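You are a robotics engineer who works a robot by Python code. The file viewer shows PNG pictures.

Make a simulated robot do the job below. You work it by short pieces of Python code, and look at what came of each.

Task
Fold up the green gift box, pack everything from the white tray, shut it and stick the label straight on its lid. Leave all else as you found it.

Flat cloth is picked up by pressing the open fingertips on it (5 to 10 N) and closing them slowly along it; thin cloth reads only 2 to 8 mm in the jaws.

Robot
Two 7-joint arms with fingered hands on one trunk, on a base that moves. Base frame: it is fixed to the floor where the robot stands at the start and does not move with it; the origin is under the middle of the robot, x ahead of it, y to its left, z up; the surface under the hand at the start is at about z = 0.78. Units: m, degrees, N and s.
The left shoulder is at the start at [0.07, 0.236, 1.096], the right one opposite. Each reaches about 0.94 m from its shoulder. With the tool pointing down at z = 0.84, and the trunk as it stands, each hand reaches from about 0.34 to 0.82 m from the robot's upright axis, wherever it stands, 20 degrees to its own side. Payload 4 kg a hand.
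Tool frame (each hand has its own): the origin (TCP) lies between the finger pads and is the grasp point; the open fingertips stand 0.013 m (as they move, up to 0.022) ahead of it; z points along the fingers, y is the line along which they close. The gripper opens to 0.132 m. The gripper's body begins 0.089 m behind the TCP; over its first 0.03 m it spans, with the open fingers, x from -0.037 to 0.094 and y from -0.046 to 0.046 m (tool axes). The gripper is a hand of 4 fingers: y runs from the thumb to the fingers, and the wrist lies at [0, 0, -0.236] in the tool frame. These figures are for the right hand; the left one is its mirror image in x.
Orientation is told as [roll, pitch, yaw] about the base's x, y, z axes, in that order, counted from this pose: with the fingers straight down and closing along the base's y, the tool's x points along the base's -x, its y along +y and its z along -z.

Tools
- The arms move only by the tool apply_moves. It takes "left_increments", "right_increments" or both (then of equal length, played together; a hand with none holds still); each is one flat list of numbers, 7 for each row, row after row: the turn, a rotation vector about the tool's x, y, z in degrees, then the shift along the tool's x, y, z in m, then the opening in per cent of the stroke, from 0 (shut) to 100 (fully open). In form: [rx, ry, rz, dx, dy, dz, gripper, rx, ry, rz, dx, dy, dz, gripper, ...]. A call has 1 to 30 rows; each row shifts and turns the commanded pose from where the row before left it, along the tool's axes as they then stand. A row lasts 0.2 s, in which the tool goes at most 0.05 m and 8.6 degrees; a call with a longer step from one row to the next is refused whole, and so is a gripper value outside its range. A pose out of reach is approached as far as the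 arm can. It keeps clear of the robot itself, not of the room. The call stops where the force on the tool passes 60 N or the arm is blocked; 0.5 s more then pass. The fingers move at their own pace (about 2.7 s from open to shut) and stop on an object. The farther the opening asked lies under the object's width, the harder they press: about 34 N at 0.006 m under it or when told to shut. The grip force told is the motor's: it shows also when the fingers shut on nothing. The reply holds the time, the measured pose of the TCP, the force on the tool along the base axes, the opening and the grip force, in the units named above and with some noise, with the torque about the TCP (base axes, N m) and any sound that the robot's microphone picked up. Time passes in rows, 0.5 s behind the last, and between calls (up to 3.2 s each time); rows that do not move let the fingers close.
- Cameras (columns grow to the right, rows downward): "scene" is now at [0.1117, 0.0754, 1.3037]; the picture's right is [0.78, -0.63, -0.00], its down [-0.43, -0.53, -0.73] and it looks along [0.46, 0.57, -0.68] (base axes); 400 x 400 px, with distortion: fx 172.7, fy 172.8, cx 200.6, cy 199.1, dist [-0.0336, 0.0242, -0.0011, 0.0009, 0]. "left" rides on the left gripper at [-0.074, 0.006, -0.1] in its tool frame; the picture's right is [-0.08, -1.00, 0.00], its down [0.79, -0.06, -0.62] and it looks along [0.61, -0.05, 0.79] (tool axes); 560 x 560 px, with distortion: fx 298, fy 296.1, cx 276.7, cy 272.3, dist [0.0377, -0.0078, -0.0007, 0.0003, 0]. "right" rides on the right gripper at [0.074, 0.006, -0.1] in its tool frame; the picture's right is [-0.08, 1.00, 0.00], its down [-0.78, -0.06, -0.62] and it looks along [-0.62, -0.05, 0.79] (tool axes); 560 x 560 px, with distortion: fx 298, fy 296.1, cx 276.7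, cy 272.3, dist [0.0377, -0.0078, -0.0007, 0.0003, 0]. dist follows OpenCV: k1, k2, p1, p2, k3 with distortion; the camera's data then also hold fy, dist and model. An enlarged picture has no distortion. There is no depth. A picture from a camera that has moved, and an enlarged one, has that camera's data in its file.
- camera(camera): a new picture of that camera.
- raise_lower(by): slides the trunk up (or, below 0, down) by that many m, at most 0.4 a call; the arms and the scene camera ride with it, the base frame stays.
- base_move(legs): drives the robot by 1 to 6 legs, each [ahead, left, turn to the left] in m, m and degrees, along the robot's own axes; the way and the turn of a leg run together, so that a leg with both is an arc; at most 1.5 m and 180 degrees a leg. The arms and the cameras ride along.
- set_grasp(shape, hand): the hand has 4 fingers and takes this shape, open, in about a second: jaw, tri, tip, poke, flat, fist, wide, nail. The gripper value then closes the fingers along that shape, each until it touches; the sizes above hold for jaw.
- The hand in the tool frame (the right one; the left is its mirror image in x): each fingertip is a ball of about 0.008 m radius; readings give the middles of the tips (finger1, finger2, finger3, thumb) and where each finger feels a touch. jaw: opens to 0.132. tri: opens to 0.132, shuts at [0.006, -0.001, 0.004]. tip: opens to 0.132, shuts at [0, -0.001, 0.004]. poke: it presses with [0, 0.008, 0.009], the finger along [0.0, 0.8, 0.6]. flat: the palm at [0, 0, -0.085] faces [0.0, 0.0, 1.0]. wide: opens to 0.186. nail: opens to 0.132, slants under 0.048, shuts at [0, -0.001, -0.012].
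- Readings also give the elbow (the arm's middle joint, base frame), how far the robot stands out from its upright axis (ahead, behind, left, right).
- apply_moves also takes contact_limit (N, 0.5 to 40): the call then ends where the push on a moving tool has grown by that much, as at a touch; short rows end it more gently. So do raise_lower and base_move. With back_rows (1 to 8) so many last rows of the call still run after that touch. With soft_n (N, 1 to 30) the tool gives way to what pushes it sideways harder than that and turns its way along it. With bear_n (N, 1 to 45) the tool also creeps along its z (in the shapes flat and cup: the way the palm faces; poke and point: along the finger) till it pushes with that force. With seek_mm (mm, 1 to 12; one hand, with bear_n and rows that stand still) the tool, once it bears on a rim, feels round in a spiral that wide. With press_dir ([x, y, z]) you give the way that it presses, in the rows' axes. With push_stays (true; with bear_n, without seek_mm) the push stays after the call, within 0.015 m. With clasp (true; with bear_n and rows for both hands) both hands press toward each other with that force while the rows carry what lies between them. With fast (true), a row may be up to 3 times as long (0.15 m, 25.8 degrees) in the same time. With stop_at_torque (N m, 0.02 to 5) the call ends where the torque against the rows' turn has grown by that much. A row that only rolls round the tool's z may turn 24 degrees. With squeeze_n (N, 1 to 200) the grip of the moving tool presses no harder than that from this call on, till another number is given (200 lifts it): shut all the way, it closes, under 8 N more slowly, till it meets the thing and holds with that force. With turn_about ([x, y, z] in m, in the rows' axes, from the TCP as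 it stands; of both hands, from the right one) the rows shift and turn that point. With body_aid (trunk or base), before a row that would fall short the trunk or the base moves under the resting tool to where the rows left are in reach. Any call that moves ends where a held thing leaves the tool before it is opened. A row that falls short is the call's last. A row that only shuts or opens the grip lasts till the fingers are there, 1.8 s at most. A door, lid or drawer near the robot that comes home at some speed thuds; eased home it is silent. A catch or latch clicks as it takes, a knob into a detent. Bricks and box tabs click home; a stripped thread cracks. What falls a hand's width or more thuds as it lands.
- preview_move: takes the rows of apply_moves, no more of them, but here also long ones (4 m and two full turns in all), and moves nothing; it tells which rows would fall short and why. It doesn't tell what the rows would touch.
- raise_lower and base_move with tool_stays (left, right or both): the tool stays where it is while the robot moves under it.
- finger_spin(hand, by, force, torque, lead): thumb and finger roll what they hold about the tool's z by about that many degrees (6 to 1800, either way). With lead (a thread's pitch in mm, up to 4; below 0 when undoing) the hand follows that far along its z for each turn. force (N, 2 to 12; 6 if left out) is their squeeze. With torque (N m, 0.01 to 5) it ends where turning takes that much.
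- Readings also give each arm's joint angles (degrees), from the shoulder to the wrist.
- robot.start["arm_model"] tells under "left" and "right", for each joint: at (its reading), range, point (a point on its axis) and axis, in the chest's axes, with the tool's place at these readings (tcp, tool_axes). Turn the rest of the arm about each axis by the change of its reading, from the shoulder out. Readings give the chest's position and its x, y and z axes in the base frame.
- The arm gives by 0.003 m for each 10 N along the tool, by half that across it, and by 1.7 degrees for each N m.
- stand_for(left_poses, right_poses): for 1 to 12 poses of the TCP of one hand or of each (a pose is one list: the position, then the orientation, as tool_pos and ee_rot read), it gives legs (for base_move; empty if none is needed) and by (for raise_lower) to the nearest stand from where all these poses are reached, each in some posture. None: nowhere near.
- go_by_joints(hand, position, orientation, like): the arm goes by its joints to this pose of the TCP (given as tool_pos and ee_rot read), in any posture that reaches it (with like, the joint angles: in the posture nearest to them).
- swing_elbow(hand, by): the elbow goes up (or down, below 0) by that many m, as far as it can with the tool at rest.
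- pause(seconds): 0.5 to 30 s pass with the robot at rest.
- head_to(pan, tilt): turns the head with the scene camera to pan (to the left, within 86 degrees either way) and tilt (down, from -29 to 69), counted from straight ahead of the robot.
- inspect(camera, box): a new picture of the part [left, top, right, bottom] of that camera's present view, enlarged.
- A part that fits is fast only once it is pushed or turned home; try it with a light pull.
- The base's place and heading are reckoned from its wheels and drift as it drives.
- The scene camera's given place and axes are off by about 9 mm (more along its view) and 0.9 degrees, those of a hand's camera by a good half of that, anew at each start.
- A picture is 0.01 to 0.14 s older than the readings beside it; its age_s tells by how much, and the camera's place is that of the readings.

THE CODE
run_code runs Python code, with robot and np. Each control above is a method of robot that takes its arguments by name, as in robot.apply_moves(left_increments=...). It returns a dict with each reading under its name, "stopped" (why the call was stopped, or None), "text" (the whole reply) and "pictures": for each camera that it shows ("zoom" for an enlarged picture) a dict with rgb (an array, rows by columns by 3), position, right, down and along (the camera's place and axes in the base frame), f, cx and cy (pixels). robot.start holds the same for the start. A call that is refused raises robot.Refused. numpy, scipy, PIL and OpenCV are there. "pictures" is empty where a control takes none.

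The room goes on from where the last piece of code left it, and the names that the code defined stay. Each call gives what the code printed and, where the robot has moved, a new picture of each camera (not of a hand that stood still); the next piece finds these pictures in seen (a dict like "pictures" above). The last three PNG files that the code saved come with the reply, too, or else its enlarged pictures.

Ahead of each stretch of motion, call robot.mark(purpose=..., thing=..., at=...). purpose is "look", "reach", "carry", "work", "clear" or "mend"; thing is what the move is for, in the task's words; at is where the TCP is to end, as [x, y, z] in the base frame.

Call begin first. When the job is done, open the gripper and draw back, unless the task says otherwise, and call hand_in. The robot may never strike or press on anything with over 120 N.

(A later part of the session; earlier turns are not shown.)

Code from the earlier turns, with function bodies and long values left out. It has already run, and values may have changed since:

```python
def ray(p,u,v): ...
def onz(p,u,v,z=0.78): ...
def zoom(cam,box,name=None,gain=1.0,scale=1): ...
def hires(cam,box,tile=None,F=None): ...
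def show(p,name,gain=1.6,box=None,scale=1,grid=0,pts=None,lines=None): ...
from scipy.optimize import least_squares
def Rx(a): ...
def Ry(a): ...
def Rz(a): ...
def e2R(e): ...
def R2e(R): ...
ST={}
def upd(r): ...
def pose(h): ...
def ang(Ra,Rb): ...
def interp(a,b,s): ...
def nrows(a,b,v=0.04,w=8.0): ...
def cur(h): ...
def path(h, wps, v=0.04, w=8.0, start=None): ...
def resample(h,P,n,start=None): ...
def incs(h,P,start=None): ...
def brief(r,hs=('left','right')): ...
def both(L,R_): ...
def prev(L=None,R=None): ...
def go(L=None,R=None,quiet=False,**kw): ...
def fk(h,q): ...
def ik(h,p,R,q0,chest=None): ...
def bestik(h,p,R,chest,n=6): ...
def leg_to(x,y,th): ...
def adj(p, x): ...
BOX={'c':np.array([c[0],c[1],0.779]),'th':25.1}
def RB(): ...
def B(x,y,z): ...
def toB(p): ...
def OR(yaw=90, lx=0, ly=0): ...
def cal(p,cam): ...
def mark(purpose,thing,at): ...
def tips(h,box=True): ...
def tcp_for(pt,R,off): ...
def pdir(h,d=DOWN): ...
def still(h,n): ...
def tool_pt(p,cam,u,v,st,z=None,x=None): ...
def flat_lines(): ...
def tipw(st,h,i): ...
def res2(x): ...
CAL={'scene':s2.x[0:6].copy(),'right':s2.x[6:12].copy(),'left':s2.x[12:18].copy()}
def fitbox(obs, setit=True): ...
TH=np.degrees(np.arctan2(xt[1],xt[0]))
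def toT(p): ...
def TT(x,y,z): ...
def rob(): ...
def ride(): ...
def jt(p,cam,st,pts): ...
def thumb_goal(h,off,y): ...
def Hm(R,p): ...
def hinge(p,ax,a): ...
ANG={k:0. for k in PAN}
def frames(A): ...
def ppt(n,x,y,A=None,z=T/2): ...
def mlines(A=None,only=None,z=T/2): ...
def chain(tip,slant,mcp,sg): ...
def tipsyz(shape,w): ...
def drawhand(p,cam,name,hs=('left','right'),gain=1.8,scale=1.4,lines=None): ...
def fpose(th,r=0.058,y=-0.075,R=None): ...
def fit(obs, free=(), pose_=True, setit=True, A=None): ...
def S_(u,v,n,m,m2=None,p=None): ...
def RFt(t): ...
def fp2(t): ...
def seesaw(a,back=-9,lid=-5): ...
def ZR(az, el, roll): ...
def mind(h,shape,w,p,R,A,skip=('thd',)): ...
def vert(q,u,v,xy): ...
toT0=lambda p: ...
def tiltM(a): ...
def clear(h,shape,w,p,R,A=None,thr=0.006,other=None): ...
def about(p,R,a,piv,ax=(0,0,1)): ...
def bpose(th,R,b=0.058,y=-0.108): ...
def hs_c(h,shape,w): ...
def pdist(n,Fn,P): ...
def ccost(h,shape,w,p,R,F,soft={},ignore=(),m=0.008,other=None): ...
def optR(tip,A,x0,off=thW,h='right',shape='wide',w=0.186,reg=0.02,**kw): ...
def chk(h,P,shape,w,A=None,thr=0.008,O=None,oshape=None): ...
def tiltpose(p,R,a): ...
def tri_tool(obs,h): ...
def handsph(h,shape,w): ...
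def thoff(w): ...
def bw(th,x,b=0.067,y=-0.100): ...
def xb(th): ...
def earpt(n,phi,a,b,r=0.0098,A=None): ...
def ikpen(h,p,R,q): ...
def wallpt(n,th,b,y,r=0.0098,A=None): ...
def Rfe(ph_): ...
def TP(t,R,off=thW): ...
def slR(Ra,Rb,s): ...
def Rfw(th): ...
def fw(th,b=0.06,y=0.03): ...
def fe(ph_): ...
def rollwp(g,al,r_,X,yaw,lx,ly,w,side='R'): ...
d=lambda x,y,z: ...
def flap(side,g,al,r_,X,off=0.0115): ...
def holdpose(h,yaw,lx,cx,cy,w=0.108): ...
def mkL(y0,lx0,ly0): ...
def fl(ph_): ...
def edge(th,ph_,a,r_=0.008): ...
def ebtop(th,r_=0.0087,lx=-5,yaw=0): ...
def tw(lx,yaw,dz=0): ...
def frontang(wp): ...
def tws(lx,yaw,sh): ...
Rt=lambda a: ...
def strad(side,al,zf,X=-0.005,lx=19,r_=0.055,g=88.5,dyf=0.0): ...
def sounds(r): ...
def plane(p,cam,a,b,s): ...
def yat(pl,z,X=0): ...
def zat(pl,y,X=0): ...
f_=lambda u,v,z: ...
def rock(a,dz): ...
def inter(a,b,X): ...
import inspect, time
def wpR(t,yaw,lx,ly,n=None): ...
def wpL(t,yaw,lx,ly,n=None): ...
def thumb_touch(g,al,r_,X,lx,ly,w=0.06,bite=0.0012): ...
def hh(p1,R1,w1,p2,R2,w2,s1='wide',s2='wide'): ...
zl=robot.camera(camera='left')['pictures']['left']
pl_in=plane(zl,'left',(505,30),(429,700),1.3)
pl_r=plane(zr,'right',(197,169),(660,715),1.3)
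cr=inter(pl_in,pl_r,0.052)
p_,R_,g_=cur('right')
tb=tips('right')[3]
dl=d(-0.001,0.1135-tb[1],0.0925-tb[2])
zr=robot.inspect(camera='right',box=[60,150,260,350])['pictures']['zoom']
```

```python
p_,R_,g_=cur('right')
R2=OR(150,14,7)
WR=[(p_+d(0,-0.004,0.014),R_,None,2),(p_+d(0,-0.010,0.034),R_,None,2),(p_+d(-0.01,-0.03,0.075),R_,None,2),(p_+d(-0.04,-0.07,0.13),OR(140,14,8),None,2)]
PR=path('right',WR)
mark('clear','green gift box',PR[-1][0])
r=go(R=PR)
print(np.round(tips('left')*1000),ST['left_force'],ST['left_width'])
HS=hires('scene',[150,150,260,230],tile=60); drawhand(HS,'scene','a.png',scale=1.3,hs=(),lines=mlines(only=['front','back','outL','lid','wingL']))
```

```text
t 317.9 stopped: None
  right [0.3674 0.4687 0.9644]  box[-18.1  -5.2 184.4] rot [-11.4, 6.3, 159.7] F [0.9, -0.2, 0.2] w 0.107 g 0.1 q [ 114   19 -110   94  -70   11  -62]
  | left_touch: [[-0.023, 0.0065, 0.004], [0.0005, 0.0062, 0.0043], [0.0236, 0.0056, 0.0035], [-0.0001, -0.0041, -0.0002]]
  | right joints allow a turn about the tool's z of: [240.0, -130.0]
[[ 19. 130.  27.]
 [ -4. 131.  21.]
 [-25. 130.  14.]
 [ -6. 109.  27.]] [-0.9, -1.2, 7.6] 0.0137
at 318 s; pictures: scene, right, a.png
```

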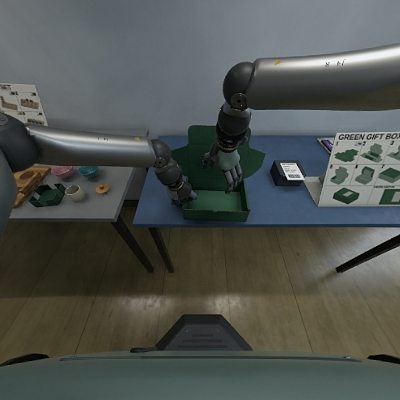

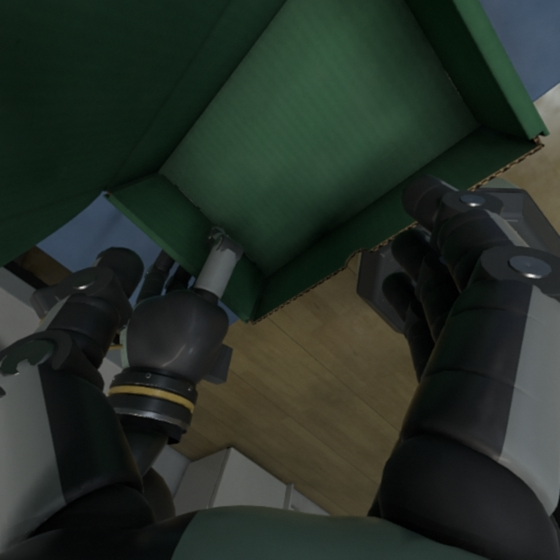

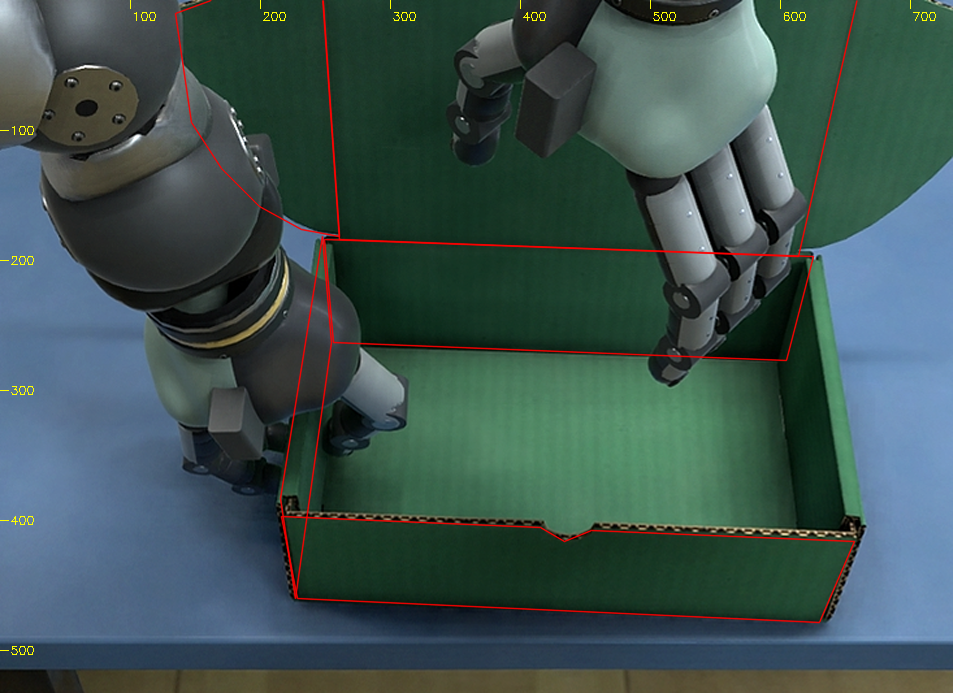

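```python
HC=hires('scene',[315,125,400,212],tile=45); show(cal(HC,'scene'),'a.png',1.3,scale=1.2)
z=robot.inspect(camera='scene',box=[305,125,345,165])['pictures']['zoom']; show(z,'b.png',1.5,scale=2,grid=100)
```

```text
at 318 s; pictures: a.png, b.png
```

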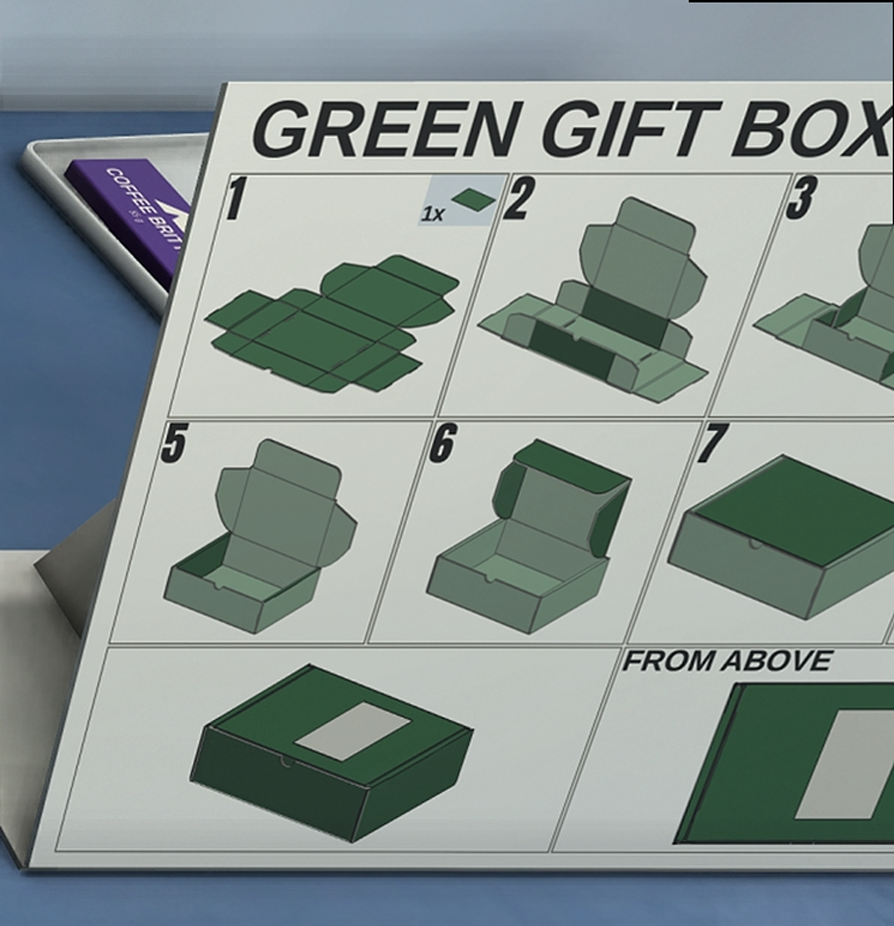

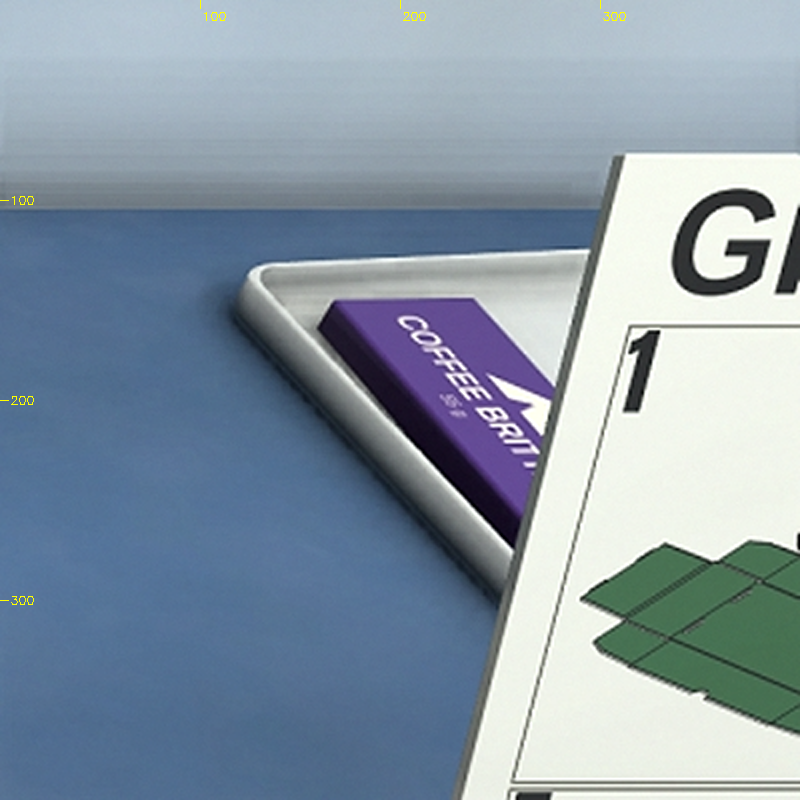

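```python
def chest_at(X,Y,hd,z):
    p=TT(X,Y,0); return (np.array([p[0],p[1],z]),Rz(TH+hd))
def ORT(yaw=0,lx=0,ly=0): return Rz(TH)@Ry(-lx)@Rx(ly)@e2R([0,0,yaw])
t0=time.time()
picks=[(0.55,-1.08),(0.55,-1.27),(0.38,-1.08),(0.38,-1.27)]
for (X,Y,hd,z) in [(-0.30,-0.80,20,1.18),(-0.25,-0.85,20,1.18),(-0.25,-0.85,30,1.18),(-0.22,-0.90,30,1.18),(-0.22,-0.90,40,1.18),(-0.2,-0.85,10,1.18)]:
    ch=chest_at(X,Y,hd,z); o=[]
    for px,py in picks:
        q,e=bestik('right',TT(px,py,0.02),ORT(0),ch,2); o.append(e)
    for by in (-0.335+0.06,-0.40+0.06,-0.40-0.06):
        for zz in (0.02,0.2):
            q,e=bestik('right',TT(0.12,by,zz),ORT(45),ch,2); o.append(e)
    print(X,Y,hd,z,o)
print(time.time()-t0)
print(robot.start['text'][:1500])
```

```text
-0.3 -0.8 20 1.18 [np.float64(25.9), np.float64(35.9), np.float64(0.0), np.float64(0.0), np.float64(94.2), np.float64(91.7), np.float64(60.8), np.float64(59.0), np.float64(2.5), np.float64(2.4)]
-0.25 -0.85 20 1.18 [np.float64(0.4), np.float64(0.0), np.float64(0.0), np.float64(0.0), np.float64(119.9), np.float64(117.3), np.float64(84.9), np.float64(82.9), np.float64(25.0), np.float64(23.9)]
-0.25 -0.85 30 1.18 [np.float64(0.0), np.float64(0.0), np.float64(0.0), np.float64(0.0), np.float64(85.8), np.float64(83.0), np.float64(52.5), np.float64(50.6), np.float64(0.0), np.float64(0.0)]
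-0.22 -0.9 30 1.18 [np.float64(0.0), np.float64(0.0), np.float64(0.0), np.float64(0.0), np.float64(112.7), np.float64(109.6), np.float64(78.0), np.float64(75.8), np.float64(18.4), np.float64(17.7)]
-0.22 -0.9 40 1.18 [np.float64(0.0), np.float64(0.0), np.float64(0.0), np.float64(0.0), np.float64(80.2), np.float64(75.4), np.float64(46.6), np.float64(43.5), np.float64(0.0), np.float64(0.0)]
-0.2 -0.85 10 1.18 [np.float64(0.0), np.float64(7.8), np.float64(0.0), np.float64(0.0), np.float64(156.7), np.float64(156.7), np.float64(120.0), np.float64(119.3), np.float64(58.8), np.float64(56.2)]
33.55500841140747
time_s: 0.0
left_tool_pos: [0.2411, 0.7494, 0.9962]
left_ee_rot: [0.0, 0.2, -0.1]
left_force: [0.1, 0.6, 0.1]
left_wrist_torque: [0.03, 0.02, 0.01]
left_width: 0.1318
left_grasp_force: 0.0
left_shape: jaw
left_fingertips: [[-0.0232, 0.0739, 0.0043], [-0.0002, 0.0735, 0.0059], [0.0234, 0.0734, 0.0051], [0.0002, -0.0759, 0.0044]]
left_joint angles: [13.0, 128.1, -36.0, 72.9, -83.8, 40.8, 148.7]
left_elbow: [0.0513, 0.5192, 1.2972]
right_tool_pos: [0.5572, 0.0542, 0.9162]
right_ee_rot: [-0.1, 0.1, 0.0]
right_force: [-0.8, 0.2, 0.8]
right_wrist_torque: [0.02, 0.03, -0.02]
right_width: 0.1318
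right_grasp_force: 0.1
right_shape: jaw
right_fingertips: [[0.0231, 0.0744, 0.0048], [0.0008, 0.0743, 0.0053], [-0.023, 0.0738, 0.0056], [-0.0005, -0.0755, 0.0037]]
right_joint angles: [115.2, -3.3, -105.3, 69.1, -83.6, 29.3, 70.7]
right_elbow: [0.3865, -0.1853, 1.2329]
trunk travel left (down, up): [-0.575, 0.365]
robot x, y, heading: [-0.003, 0.0008, -0.1]
stands out: [0.608, 0.288, 0.833, 0.294]
chest position: [0.0026, 0.0024, 1.0946]
chest axes: [[1.0, 0.0, -0.0027], [0.0, 1.0, -0.0026], [0.0027, 0.0026, 1.0]]
head pan, tilt: [51.1, 42.6]
at 318 s; pictures: none, as the robot has not moved
```

```python
def RP(a,l,z):
    x,y,h=rob(); return np.array([x,y,0])+Rz(h)@np.array([a,l,z])
def RO(yaw=0,lx=0,ly=0): return Rz(rob()[2])@Ry(-lx)@Rx(ly)@e2R([0,0,yaw])
lp,lR=pose('left')
cN=TT(0.122,-0.42,0); dth=TH-BOX['th']; print(dth)
def slid(s,dz): 
    Rr=Rz(dth*s); c=BOX['c']+(cN-BOX['c'])*s; return (c+Rr@(lp-BOX['c'])+[0,0,dz],Rr@lR)
a=slid(0.0,0.004); b=slid(1,0.004)
G40=0.04/0.186*100
PL1=path('left',[(a[0],a[1],0,1),(slid(0.12,0.004)[0],slid(0.12,0.004)[1],0,1),(slid(0.88,0.004)[0],slid(0.88,0.004)[1],0,3),(b[0],b[1],0,1)])
restL=(RP(0.33,0.36,1.04),RO(0,10,0))
PL2=path('left',[(b[0],b[1],G40,3),(b[0]+Rz(TH)@np.array([-0.005,0.003,0.045]),b[1],G40,2),(b[0]+Rz(TH)@np.array([-0.02,0.012,0.11]),b[1],G40,2),(restL[0],restL[1],G40)],start=PL1[-1])
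PL=PL1+PL2
rp,rR=pose('right')
preR=(RP(0.41,-0.33,1.15),RO(-55,0,0))
G90=0.10/0.186*100
PR=path('right',[(rp+d(-0.07,-0.05,0.06),RO(100,10,5),None),(RP(0.43,-0.27,1.10),RO(25,5,0),None),(preR[0],preR[1],G90)],w=8.4)
print(len(PL),len(PR))
n=max(len(PL),len(PR)); PL+=[PL[-1]]*(n-len(PL)); PR+=[PR[-1]]*(n-len(PR))
chk('right',PR[:8],'wide',0.108)
r=prev(PL,PR)
```

```text
3.0394788866202695
25 24
left hand would fall short: row 25 (row 25: joint 1, 4, 5 at its end (1 is at the shoulder); short by 0.04 m and 1.0 degrees; the last pose is in reach with the trunk moved by -0.05 m; with body_aid the robot looks for a place from which the rows are in reach)
left fingertips at the last pose, as now bent (base frame): [[-0.024, 0.768, 1.035], [-0.045, 0.759, 1.032], [-0.066, 0.75, 1.027], [-0.036, 0.737, 1.034]]
right fingertips at the last pose, as now bent (base frame): [[0.319, 0.207, 1.147], [0.338, 0.195, 1.146], [0.357, 0.182, 1.146], [0.272, 0.088, 1.148]]
at 318 s; pictures: scene
```

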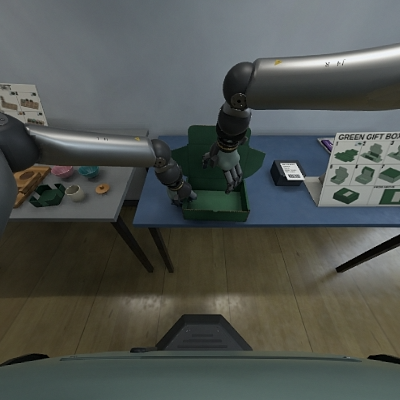

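```python
restL=(RP(0.38,0.47,0.98),RO(10,25,0))
PL2=path('left',[(b[0],b[1],G40,3),(b[0]+Rz(TH)@np.array([-0.005,0.003,0.045]),b[1],G40,2),(b[0]+Rz(TH)@np.array([-0.02,0.012,0.11]),b[1],G40,2),(restL[0],restL[1],G40)],start=PL1[-1],v=0.045)
PL=PL1+PL2
PR=path('right',[(rp+d(-0.07,-0.05,0.06),RO(100,10,5),None),(RP(0.43,-0.27,1.10),RO(25,5,0),None),(preR[0],preR[1],G90)],w=8.4)
n=max(len(PL),len(PR)); PL+=[PL[-1]]*(n-len(PL)); PR+=[PR[-1]]*(n-len(PR)); print(n)
r=prev(PL,PR)
if 'every row is in reach' in r['text']:
    mark('carry','green gift box',b[0])
    r=go(PL[:9],PR[:9])
    print(np.round(tips('left')*1000))
```

```text
25
left hand would fall short: row 23, 24, 25 (row 23: joint 3, 5 at its end (1 is at the shoulder); short by 0.012 m and 0.0 degrees; another posture of the arm reaches the last pose; with body_aid the robot looks for a place from which the rows are in reach)
left fingertips at the last pose, as now bent (base frame): [[-0.026, 0.89, 0.98], [-0.043, 0.878, 0.972], [-0.06, 0.867, 0.961], [-0.032, 0.859, 0.975]]
right fingertips at the last pose, as now bent (base frame): [[0.319, 0.207, 1.147], [0.338, 0.195, 1.146], [0.357, 0.182, 1.146], [0.272, 0.088, 1.148]]
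at 318 s; pictures: scene
```

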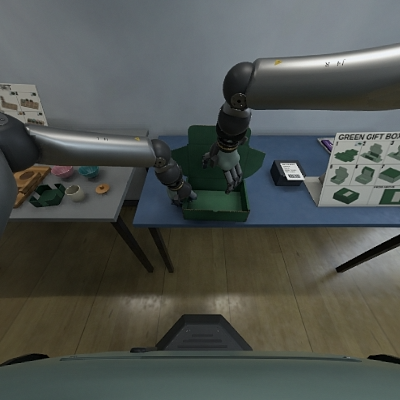

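```python
for rl in [(RP(0.40,0.38,0.96),RO(15,10,-10)),(RP(0.38,0.42,0.96),RO(20,5,-10)),(RP(0.36,0.42,0.95),RO(20,0,0))]:
    PL2=path('left',[(b[0],b[1],G40,3),(b[0]+Rz(TH)@np.array([-0.005,0.003,0.045]),b[1],G40,2),(b[0]+Rz(TH)@np.array([-0.02,0.012,0.11]),b[1],G40,2),(rl[0],rl[1],G40)],start=PL1[-1],v=0.04)
    print(len(PL1+PL2)); r=prev(PL1+PL2)
```

```text
24
every row is in reach
left fingertips at the last pose, as now bent (base frame): [[0.028, 0.816, 0.951], [0.009, 0.802, 0.95], [-0.008, 0.788, 0.946], [0.022, 0.784, 0.956]]
26
left hand would fall short: row 26 (row 26: joint 3, 5 at its end (1 is at the shoulder); short by 0.037 m and 2.0 degrees; another posture of the arm reaches the last pose; with body_aid the robot looks for a place from which the rows are in reach)
left fingertips at the last pose, as now bent (base frame): [[-0.009, 0.846, 0.949], [-0.026, 0.83, 0.95], [-0.042, 0.815, 0.948], [-0.011, 0.814, 0.956]]
26
left hand would fall short: row 26 (row 26: joint 3, 5 at its end (1 is at the shoulder); short by 0.034 m and 2.0 degrees; another posture of the arm reaches the last pose; with body_aid the robot looks for a place from which the rows are in reach)
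left fingertips at the last pose, as now bent (base frame): [[-0.028, 0.839, 0.941], [-0.045, 0.823, 0.942], [-0.062, 0.807, 0.941], [-0.029, 0.806, 0.944]]
at 318 s; pictures: scene
```

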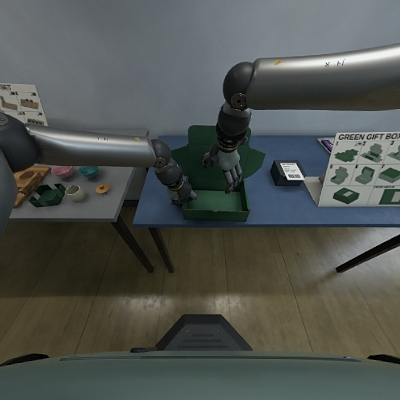

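```python
rl=(RP(0.40,0.38,0.96),RO(15,10,-10))
PL2=path('left',[(b[0],b[1],G40,3),(b[0]+Rz(TH)@np.array([-0.005,0.003,0.045]),b[1],G40,2),(b[0]+Rz(TH)@np.array([-0.02,0.012,0.11]),b[1],G40,2),(rl[0],rl[1],G40)],start=PL1[-1],v=0.04)
PL=PL1+PL2; n=max(len(PL),len(PR)); PL+=[PL[-1]]*(n-len(PL))
PRr=path('right',[(rp+d(-0.07,-0.05,0.06),RO(100,10,5),None),(RP(0.43,-0.27,1.10),RO(25,5,0),None),(preR[0],preR[1],G90)],w=8.4); PRr+=[PRr[-1]]*(n-len(PRr))
mark('carry','green gift box',b[0])
r=go(PL[:6],PRr[:6])
if not r['stopped']:
    BOX['c']=cN.copy(); BOX['th']=TH
    mark('clear','green gift box',rl[0])
    r=go(PL[6:24],PRr[6:24])
ANG.update(outL=90,spL=88,inL=92,efL=90,ebL=90)
HS=hires('scene',[170,120,290,230],tile=65); drawhand(HS,'scene','a.png',scale=1.2,hs=(),lines=mlines(only=['front','back','outL','outR','lid','wingL','wingR','tuck']))
```

```text
t 319.8 stopped: None
  left [0.3848 0.5197 0.8064]  box[15.7 36.7 26.4] rot [-8.8, -16.6, 23.4] F [-1.0, -0.2, 5.0] w 0.0123 g 20.2 q [  97    9 -115   81  -54   -3 -108]
  right [0.3188 0.3788 1.0332]  box[-94.6 -73.  253.2] rot [-9.6, -3.8, 115.3] F [0.5, -0.5, 0.4] w 0.107 g 0.1 q [ 131   31 -113  112  -70   23  -11]
  | left_touch: [[-0.0234, 0.0058, 0.0049], [-0.0002, 0.006, 0.0054], [0.0228, 0.0068, 0.005], [0.0004, -0.0037, -0.0002]]
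  | left joints allow a turn about the tool's z of: [80.0, -300.0]
  | right joints allow a turn about the tool's z of: [180.0, -170.0]
t 324.8 stopped: None
  left [0.0203 0.7889 0.9589]  box[-233.9  510.7  178.9] rot [-12.0, -7.2, 37.6] F [-0.3, 0.1, 0.0] w 0.0397 g 0.0 q [ 159   85 -144  129  -84   14 -122]
  right [0.3043 0.1451 1.1457]  box[-225.3 -192.9  365.7] rot [0.2, -0.5, -27.8] F [-0.2, -0.5, -0.6] w 0.1001 g 0.1 q [ 170   44 -144  114  -84   48   98]
  | left hand out of reach, approached as far as the arm can: row 18 (row 18: joint 3, 5 at its end (1 is at the shoulder); short by 0.005 m and 0.0 degrees)
  | right hand out of reach, approached as far as the arm can: row 18 (row 18: joint 1, 3, 5 at its end (1 is at the shoulder); short by 0.006 m and 4.0 degrees)
  | left joints allow a turn about the tool's z of: [0.0, -290.0]
  | right joints allow a turn about the tool's z of: [70.0, -270.0]
at 325 s; pictures: scene, right, left, a.png
```

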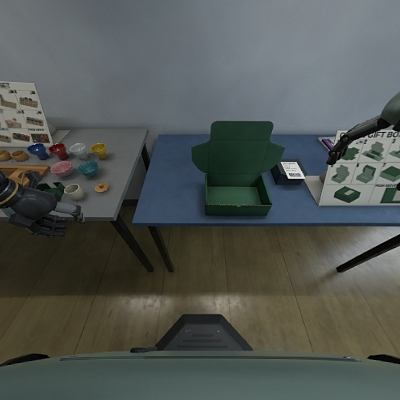

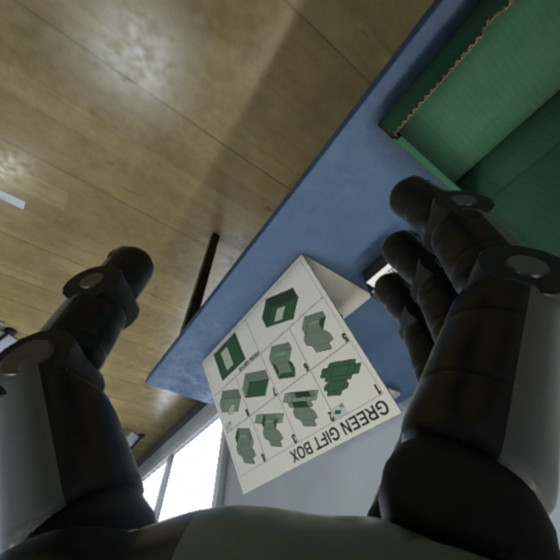

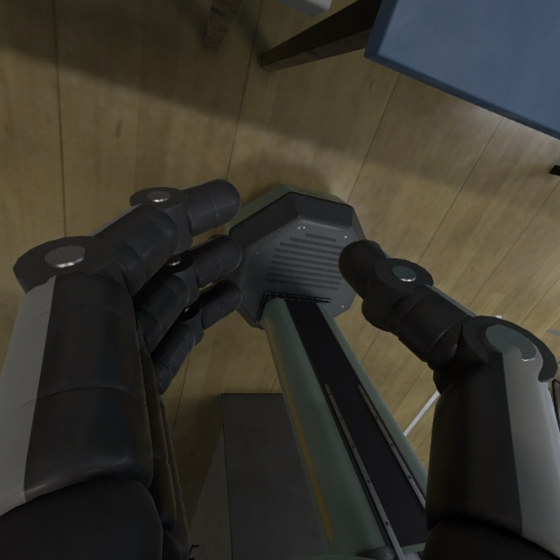

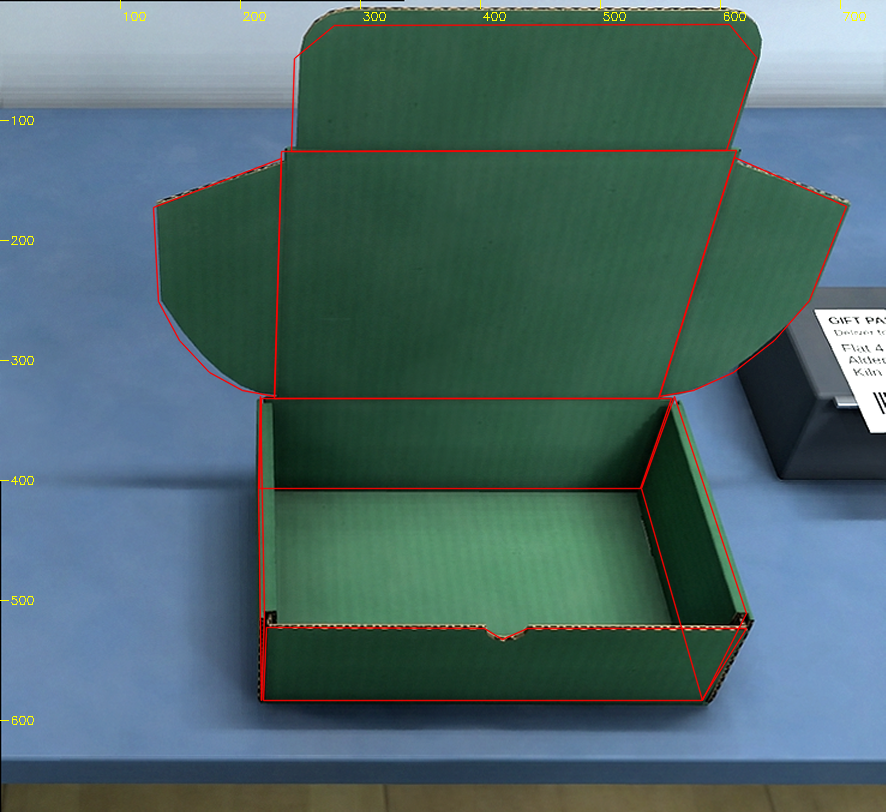

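```python
print(CAL)
tg=TT(-0.25,-0.85,0); leg=leg_to(tg[0],tg[1],TH+30); print(leg)
x0,y0,h0=rob()
for s in np.linspace(0,1,6):
    t=np.radians(leg[2]*s); V=np.eye(2) if t==0 else np.array([[np.sin(t)/t,-(1-np.cos(t))/t],[(1-np.cos(t))/t,np.sin(t)/t]])
    c=np.r_[np.array([x0,y0])+Rz(h0)[:2,:2]@V@np.array(leg[:2])*s,0]
    print(np.round(toT(c)[:2],2),[np.round(toT(c+Rz(leg[2]*s)@(np.array(ST[k_])-[x0,y0,0])),2) for k_ in('left_tool_pos','right_tool_pos','left_elbow','right_elbow')])
```

```text
{'scene': array([-0.0027, -0.0049,  0.0043, -0.0006, -0.0049,  0.0029]), 'right': array([ 0.0037,  0.0008, -0.0017, -0.0036,  0.0082, -0.0039]), 'left': array([-0.0027, -0.0009,  0.0058,  0.0036, -0.0075,  0.0146])}
[0.11140979463438522, -0.6197810368402963, 30.009852790275794]
[-0.51 -0.29] [array([-0.11,  0.09,  0.18]), array([-0.1 , -0.61,  0.37]), array([-0.41,  0.29,  0.43]), array([-0.37, -0.75,  0.65])]
[-0.49 -0.41] [array([-0.12,  0.01,  0.18]), array([-0.04, -0.69,  0.37]), array([-0.44,  0.18,  0.43]), array([-0.29, -0.85,  0.65])]
[-0.44 -0.53] [array([-0.13, -0.08,  0.18]), array([ 0.03, -0.76,  0.37]), array([-0.46,  0.06,  0.43]), array([-0.21, -0.95,  0.65])]
[-0.39 -0.64] [array([-0.12, -0.16,  0.18]), array([ 0.1 , -0.83,  0.37]), array([-0.47, -0.06,  0.43]), array([-0.11, -1.03,  0.65])]
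[-0.33 -0.75] [array([-0.11, -0.24,  0.18]), array([ 0.18, -0.88,  0.37]), array([-0.46, -0.18,  0.43]), array([-0.01, -1.11,  0.65])]
[-0.25 -0.85] [array([-0.09, -0.32,  0.18]), array([ 0.27, -0.93,  0.37]), array([-0.45, -0.29,  0.43]), array([ 0.11, -1.17,  0.65])]
at 325 s; pictures: none, as the robot has not moved
```

```python
mark('reach','everything from the white tray',TT(0.27,-0.93,0.37))
r=upd(robot.base_move(legs=[leg])); brief(r); print(rob())
HR=hires('right',[0,0,560,560],tile=280); show(cal(HR,'right'),'b.png',1.8,scale=0.9,grid=100)
HS=hires('scene',[60,90,260,260],tile=100); drawhand(HS,'scene','a.png',scale=1.2,hs=(),lines=mlines(only=['front','back','outL','outR','lid','wingL','wingR','tuck']))
```

```text
t 328.2 stopped: None
  left [0.2022 0.4124 0.9596]  box[-214.3   93.1  179.6] rot [-12.1, -7.3, 67.7] F [0.2, 0.5, -0.4] w 0.0397 g 0.1 q [ 159   85 -144  129  -85   14 -122]
  right [ 0.7703 -0.0031  1.1466]  box[ 145.1 -512.1  366.6] rot [0.2, -0.3, 2.3] F [0.7, 0.4, 0.6] w 0.1001 g 0.1 q [ 170   44 -144  115  -84   48   98]
[ 0.2584 -0.1363 53.4   ]
at 328 s; pictures: scene, right, left, b.png, a.png
```

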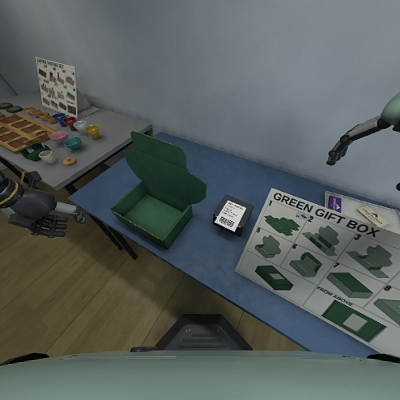

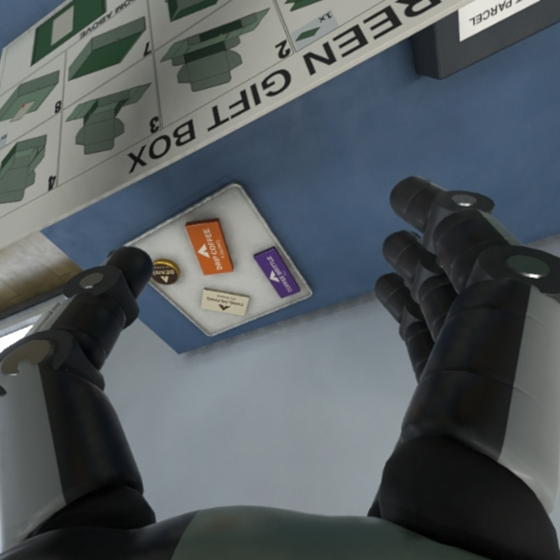

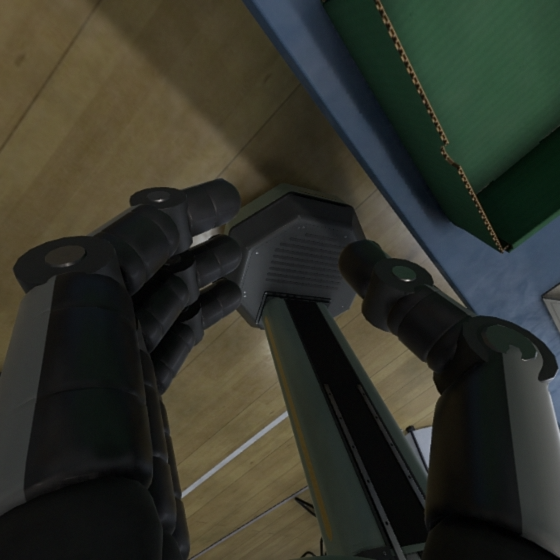

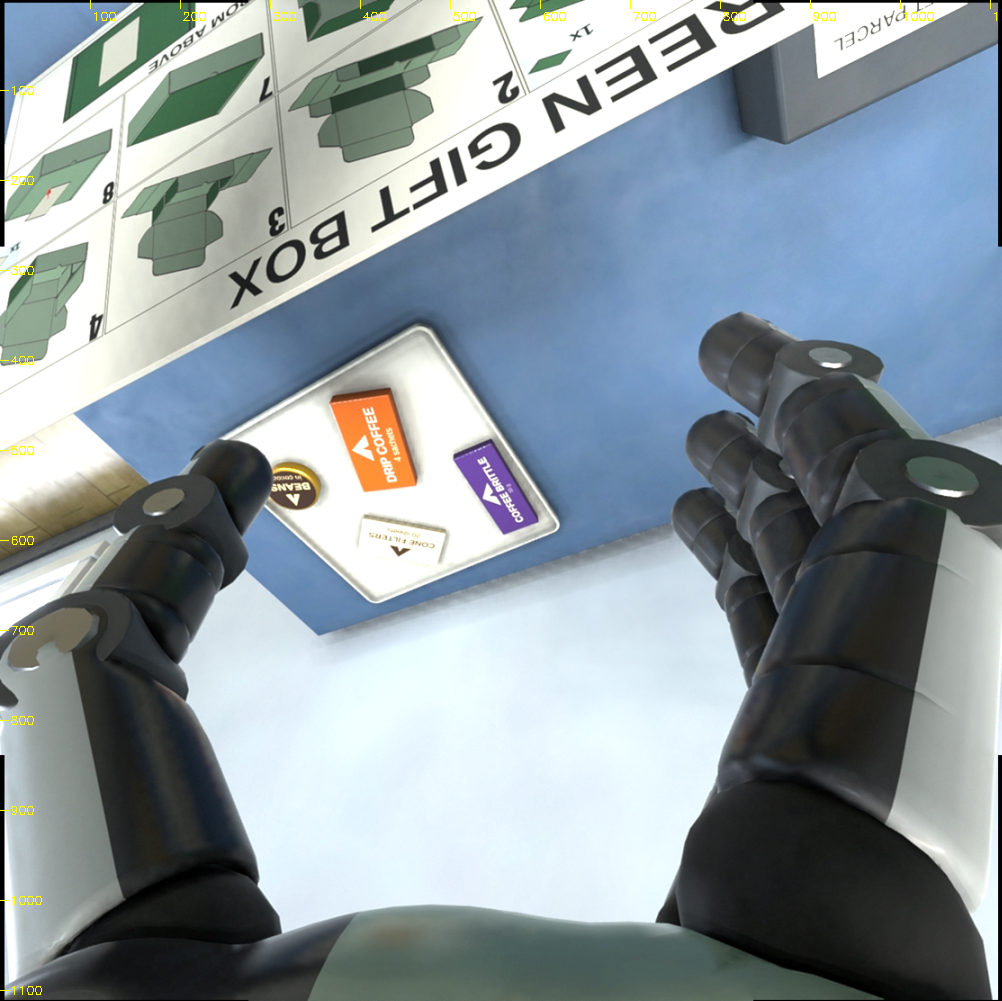

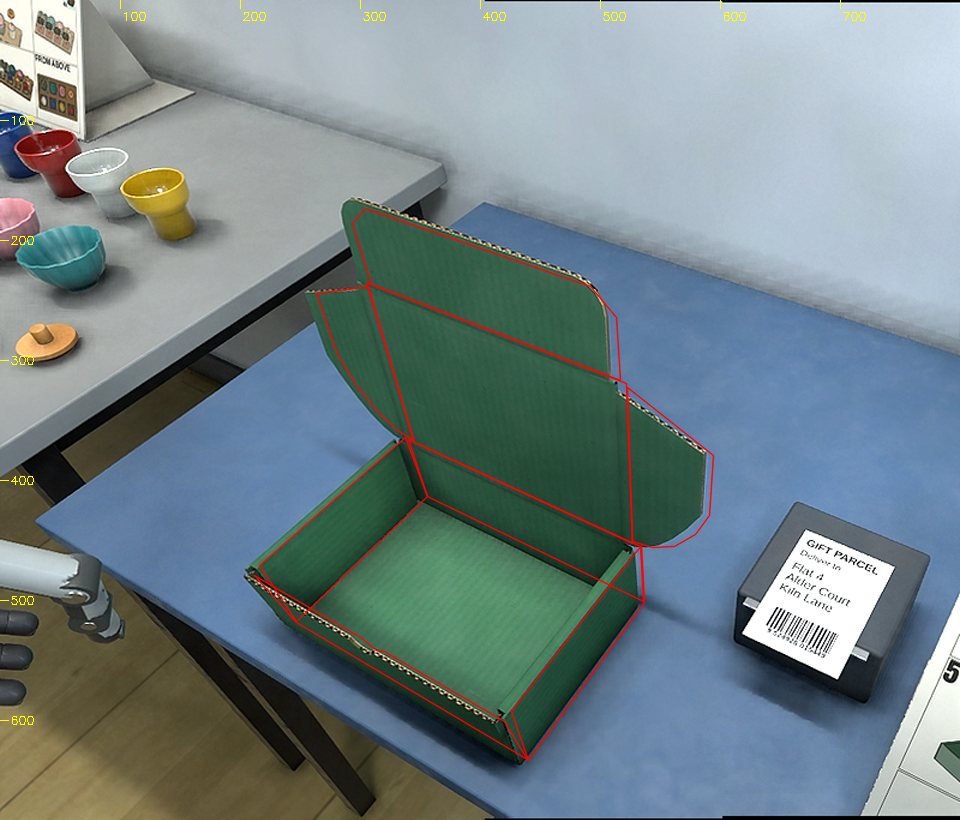

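```python
k=1.2
c_old,th_old=BOX['c'].copy(),BOX['th']
obs=[S_(247,573,'front',(-0.16,0.1235)),S_(497,721,'front',(-0.16,-0.1235)),S_(362,283,'lid',(0.321,0.116)),S_(617,381,'lid',(0.321,-0.116)),S_(306,292,'wingL',(0.289,0.183)),S_(705,452,'wingR',(0.289,-0.183)),S_(520,765,'floor',(-0.086,-0.1265,0))]
fit(obs,['front','lid'])
q=cal(HS,'scene')
for u,v in((36,521),(484,202),(505,818),(959,351)): print(np.round(toT(onz(q,u/k,v/k))*1000))
zr=robot.inspect(camera='right',box=[135,175,315,355])['pictures']['zoom']; show(cal(zr,'right'),'b.png',1.0,scale=1.8,grid=50)
zs=robot.inspect(camera='scene',box=[320,170,400,250])['pictures']['zoom']; show(cal(zs,'scene'),'a.png',1.2,scale=2.5,grid=50)
```

```text
moved [-4.2  5.3] turned 0.2 table [ 118. -415.] 0.2 {'front': 85.2, 'lid': -3.5} res [0.9, 1.2, 2.4, 0.9, 1.7, 0.8, 0.1]
[-5.  7.  0.]
[671.  10.   0.]
[  -6. -557.    0.]
[ 680. -672.    0.]
at 328 s; pictures: b.png, a.png
```

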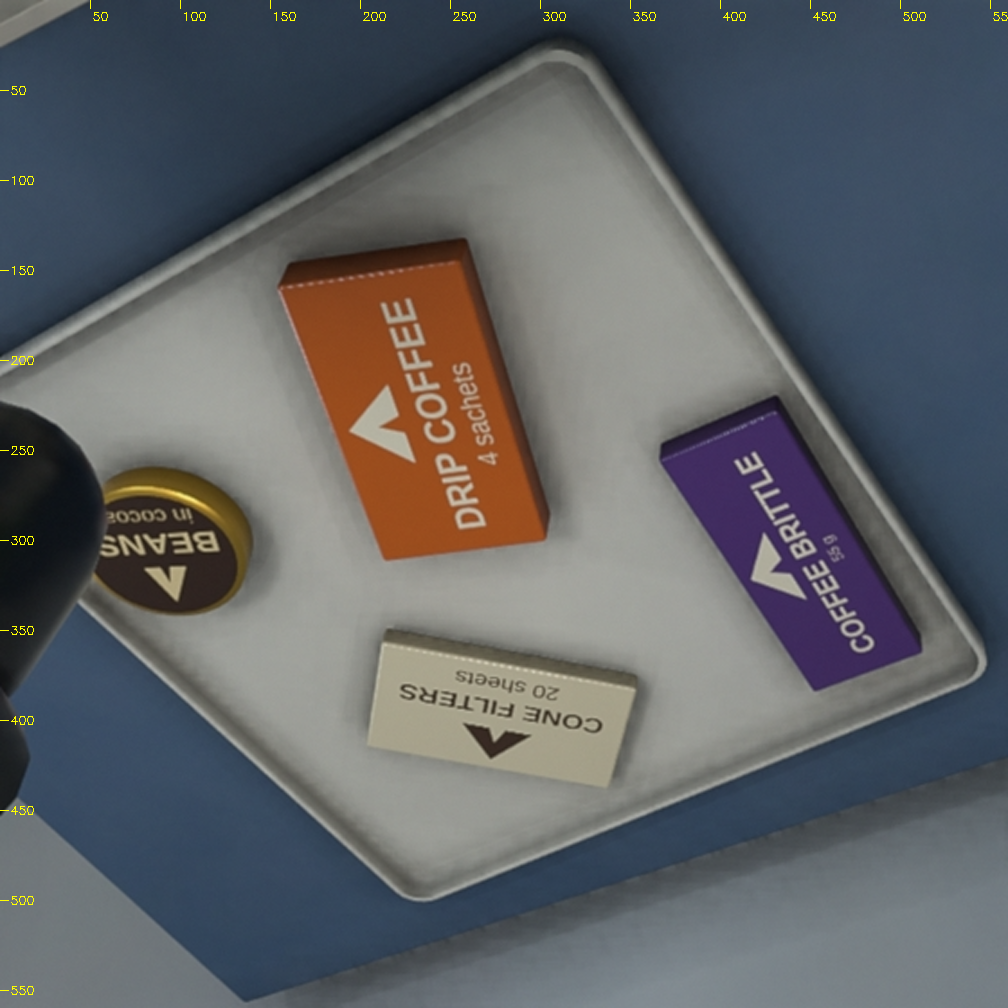

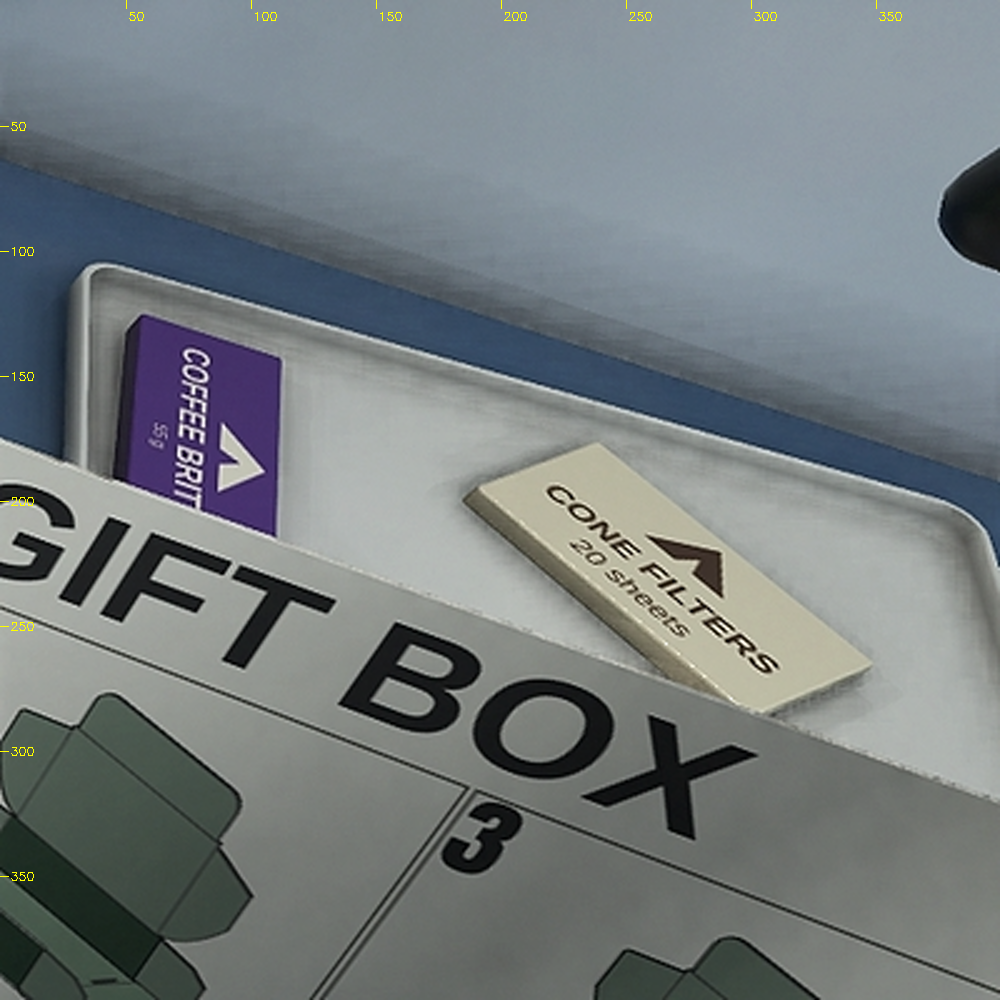

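```python
TO=TT(-0.005,0.007,0)
qr=cal(zr,'right'); qs=cal(zs,'scene')
print('table corner',np.round(toT(onz(qr,246/1.8,1001/1.8))*1000))
for z in(0.012,0.018): print('tray',[np.round(toT(onz(qr,u/1.8,v/1.8,0.78+z))[:2]*1000) for u,v in((555,40),(985,660),(420,900),(0,352),(78,600))],[np.round(toT(onz(qs,u/2.5,v/2.5,0.78+z))[:2]*1000) for u,v in((92,266),(970,510))])
def corner(x,sx,sy,top,z0=0.003): # x: cx,cy,ang,L,W,H (table frame)
    v=Rz(x[2])@np.array([sx*x[3]/2,sy*x[4]/2,0]); return TT(x[0]+v[0],x[1]+v[1],z0+(x[5] if top else 0))
def fitcub(obs,x0,z0=0.003):
    def f(x):
        o=[]
        for q,s,(u,v),sx,sy,top in obs:
            org,dr=ray(q,u/s,v/s); P=corner(x,sx,sy,top,z0); o+=list(((P-org)-dr*((P-org)@dr))*1000)
        return np.array(o)
    s=least_squares(f,x0,x_scale=[.001,.001,1,.001,.001,.001]); print(np.round(s.x*[1000,1000,1,1000,1000,1000],1),'rms',np.round(np.linalg.norm(f(s.x).reshape(-1,3),axis=1),1)); return s.x
H_=lambda uv,sx,sy,t:(qr,1.8,uv,sx,sy,t); C_=lambda uv,sx,sy,t:(qs,2.5,uv,sx,sy,t)
IT={}
IT['orange']=fitcub([H_((278,287),-1,-1,1),H_((461,261),-1,1,1),H_((545,540),1,1,1),H_((385,560),1,-1,1),H_((290,263),-1,-1,0),H_((467,240),-1,1,0),H_((550,518),1,1,0)],[0.44,-1.15,-20,0.1,0.06,0.02])
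po=[H_((661,459),-1,-1,1),H_((777,411),-1,1,1),H_((920,651),1,1,1),H_((816,691),1,-1,1),H_((663,443),-1,-1,0),H_((778,396),-1,1,0),H_((921,637),1,1,0)]
IT['purple']=fitcub(po,[0.55,-1.06,0,0.1,0.04,0.012])
fitcub(po+[C_((141,316),1,1,1),C_((282,358),1,-1,1),C_((128,335),1,1,0)],IT['purple'])
co=[H_((383,643),-1,1,1),H_((636,688),1,1,1),H_((608,787),1,-1,1),H_((367,745),-1,-1,1),H_((389,629),-1,1,0),H_((639,675),1,1,0)]
IT['cream']=fitcub(co,[0.57,-1.22,60,0.1,0.05,0.012])
fitcub(co+[C_((478,484),1,1,1),C_((596,443),1,-1,1),C_((874,665),-1,-1,1),C_((464,502),1,1,0)],IT['cream'])
def fitcyl(q,s,top,bot,x0,z0=0.003):
    def f(x):
        o=[]
        for pts,z in((top,z0+x[3]),(bot,z0)):
            for u,v in pts: o.append((np.linalg.norm(toT(onz(q,u/s,v/s,0.78+z))[:2]-x[:2])-x[2])*1000)
        return np.array(o)
    s_=least_squares(f,x0,x_scale=.001); print(np.round(s_.x*1000,1),np.round(f(s_.x),1)); return s_.x
IT['tin']=fitcyl(qr,1.8,[(244,560),(190,614),(150,487),(108,493),(228,597),(205,507),(130,603),(95,573)],[(150,467),(251,530),(200,477),(110,477),(235,500)],[0.45,-1.28,0.025,0.015])
```

```text
table corner [  685. -1393.     0.]
tray [array([  346., -1037.]), array([  619., -1010.]), array([  647., -1273.]), array([  361., -1248.]), array([  454., -1293.])] [array([  619., -1009.]), array([  644., -1271.])]
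tray [array([  344., -1035.]), array([  614., -1009.]), array([  641., -1268.]), array([  359., -1243.]), array([  451., -1288.])] [array([  611., -1007.]), array([  636., -1266.])]
[  437.7 -1138.6   -16.4   109.9    57.2    13.5] rms [0.5 0.1 0.3 0.2 0.4 0.1 0.4]
[  546.7 -1053.      1.5   119.7    43.4     8.7] rms [0.2 0.2 0.7 0.3 0.3 0.3 0.4]
[  546.  -1052.6     2.    118.2    43.6     8.5] rms [0.2 0.3 1.5 1.5 0.5 0.3 1.7 1.9 0.8 2.7]
[  569.8 -1188.2    50.4    94.4    55.1     7.6] rms [0.4 0.4 0.2 0.4 0.6 0.4]
[  569.2 -1187.4    50.8    94.6    54.3     6.8] rms [1.1 1.  1.9 1.5 0.7 0.6 1.5 1.7 2.  2.3]
[  447.4 -1250.2    28.     12.2] [-0.   0.5  0.3  0.4 -0.3 -0.5  0.4 -1.  -0.3 -0.1 -0.2  0.3  0.4]
at 328 s; pictures: none, as the robot has not moved
```

```python
HC=hires('scene',[225,170,400,360],tile=100); qc=cal(HC,'scene'); show(qc,'a.png',1.0,scale=1.2,grid=100)
print(np.round(toT(np.array(ST['chest position']))*1000))
q=ST['right_joint angles']; cp,cR=np.array(ST['chest position']),np.array(ST['chest axes']).T
print(np.round([toT(cp+cR@p) for p in fk('right',q)[2]],3), toT(ST['right_elbow']))
```

```text
[-246. -859.  395.]
[[-0.105 -0.968  0.395]
 [-0.068 -1.032  0.395]
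 [-0.019 -1.088  0.468]
 [ 0.11  -1.194  0.648]
 [ 0.213 -0.931  0.655]
 [ 0.27  -0.944  0.603]
 [ 0.27  -0.944  0.548]] [ 0.1036 -1.1888  0.6497]
at 328 s; pictures: a.png
```

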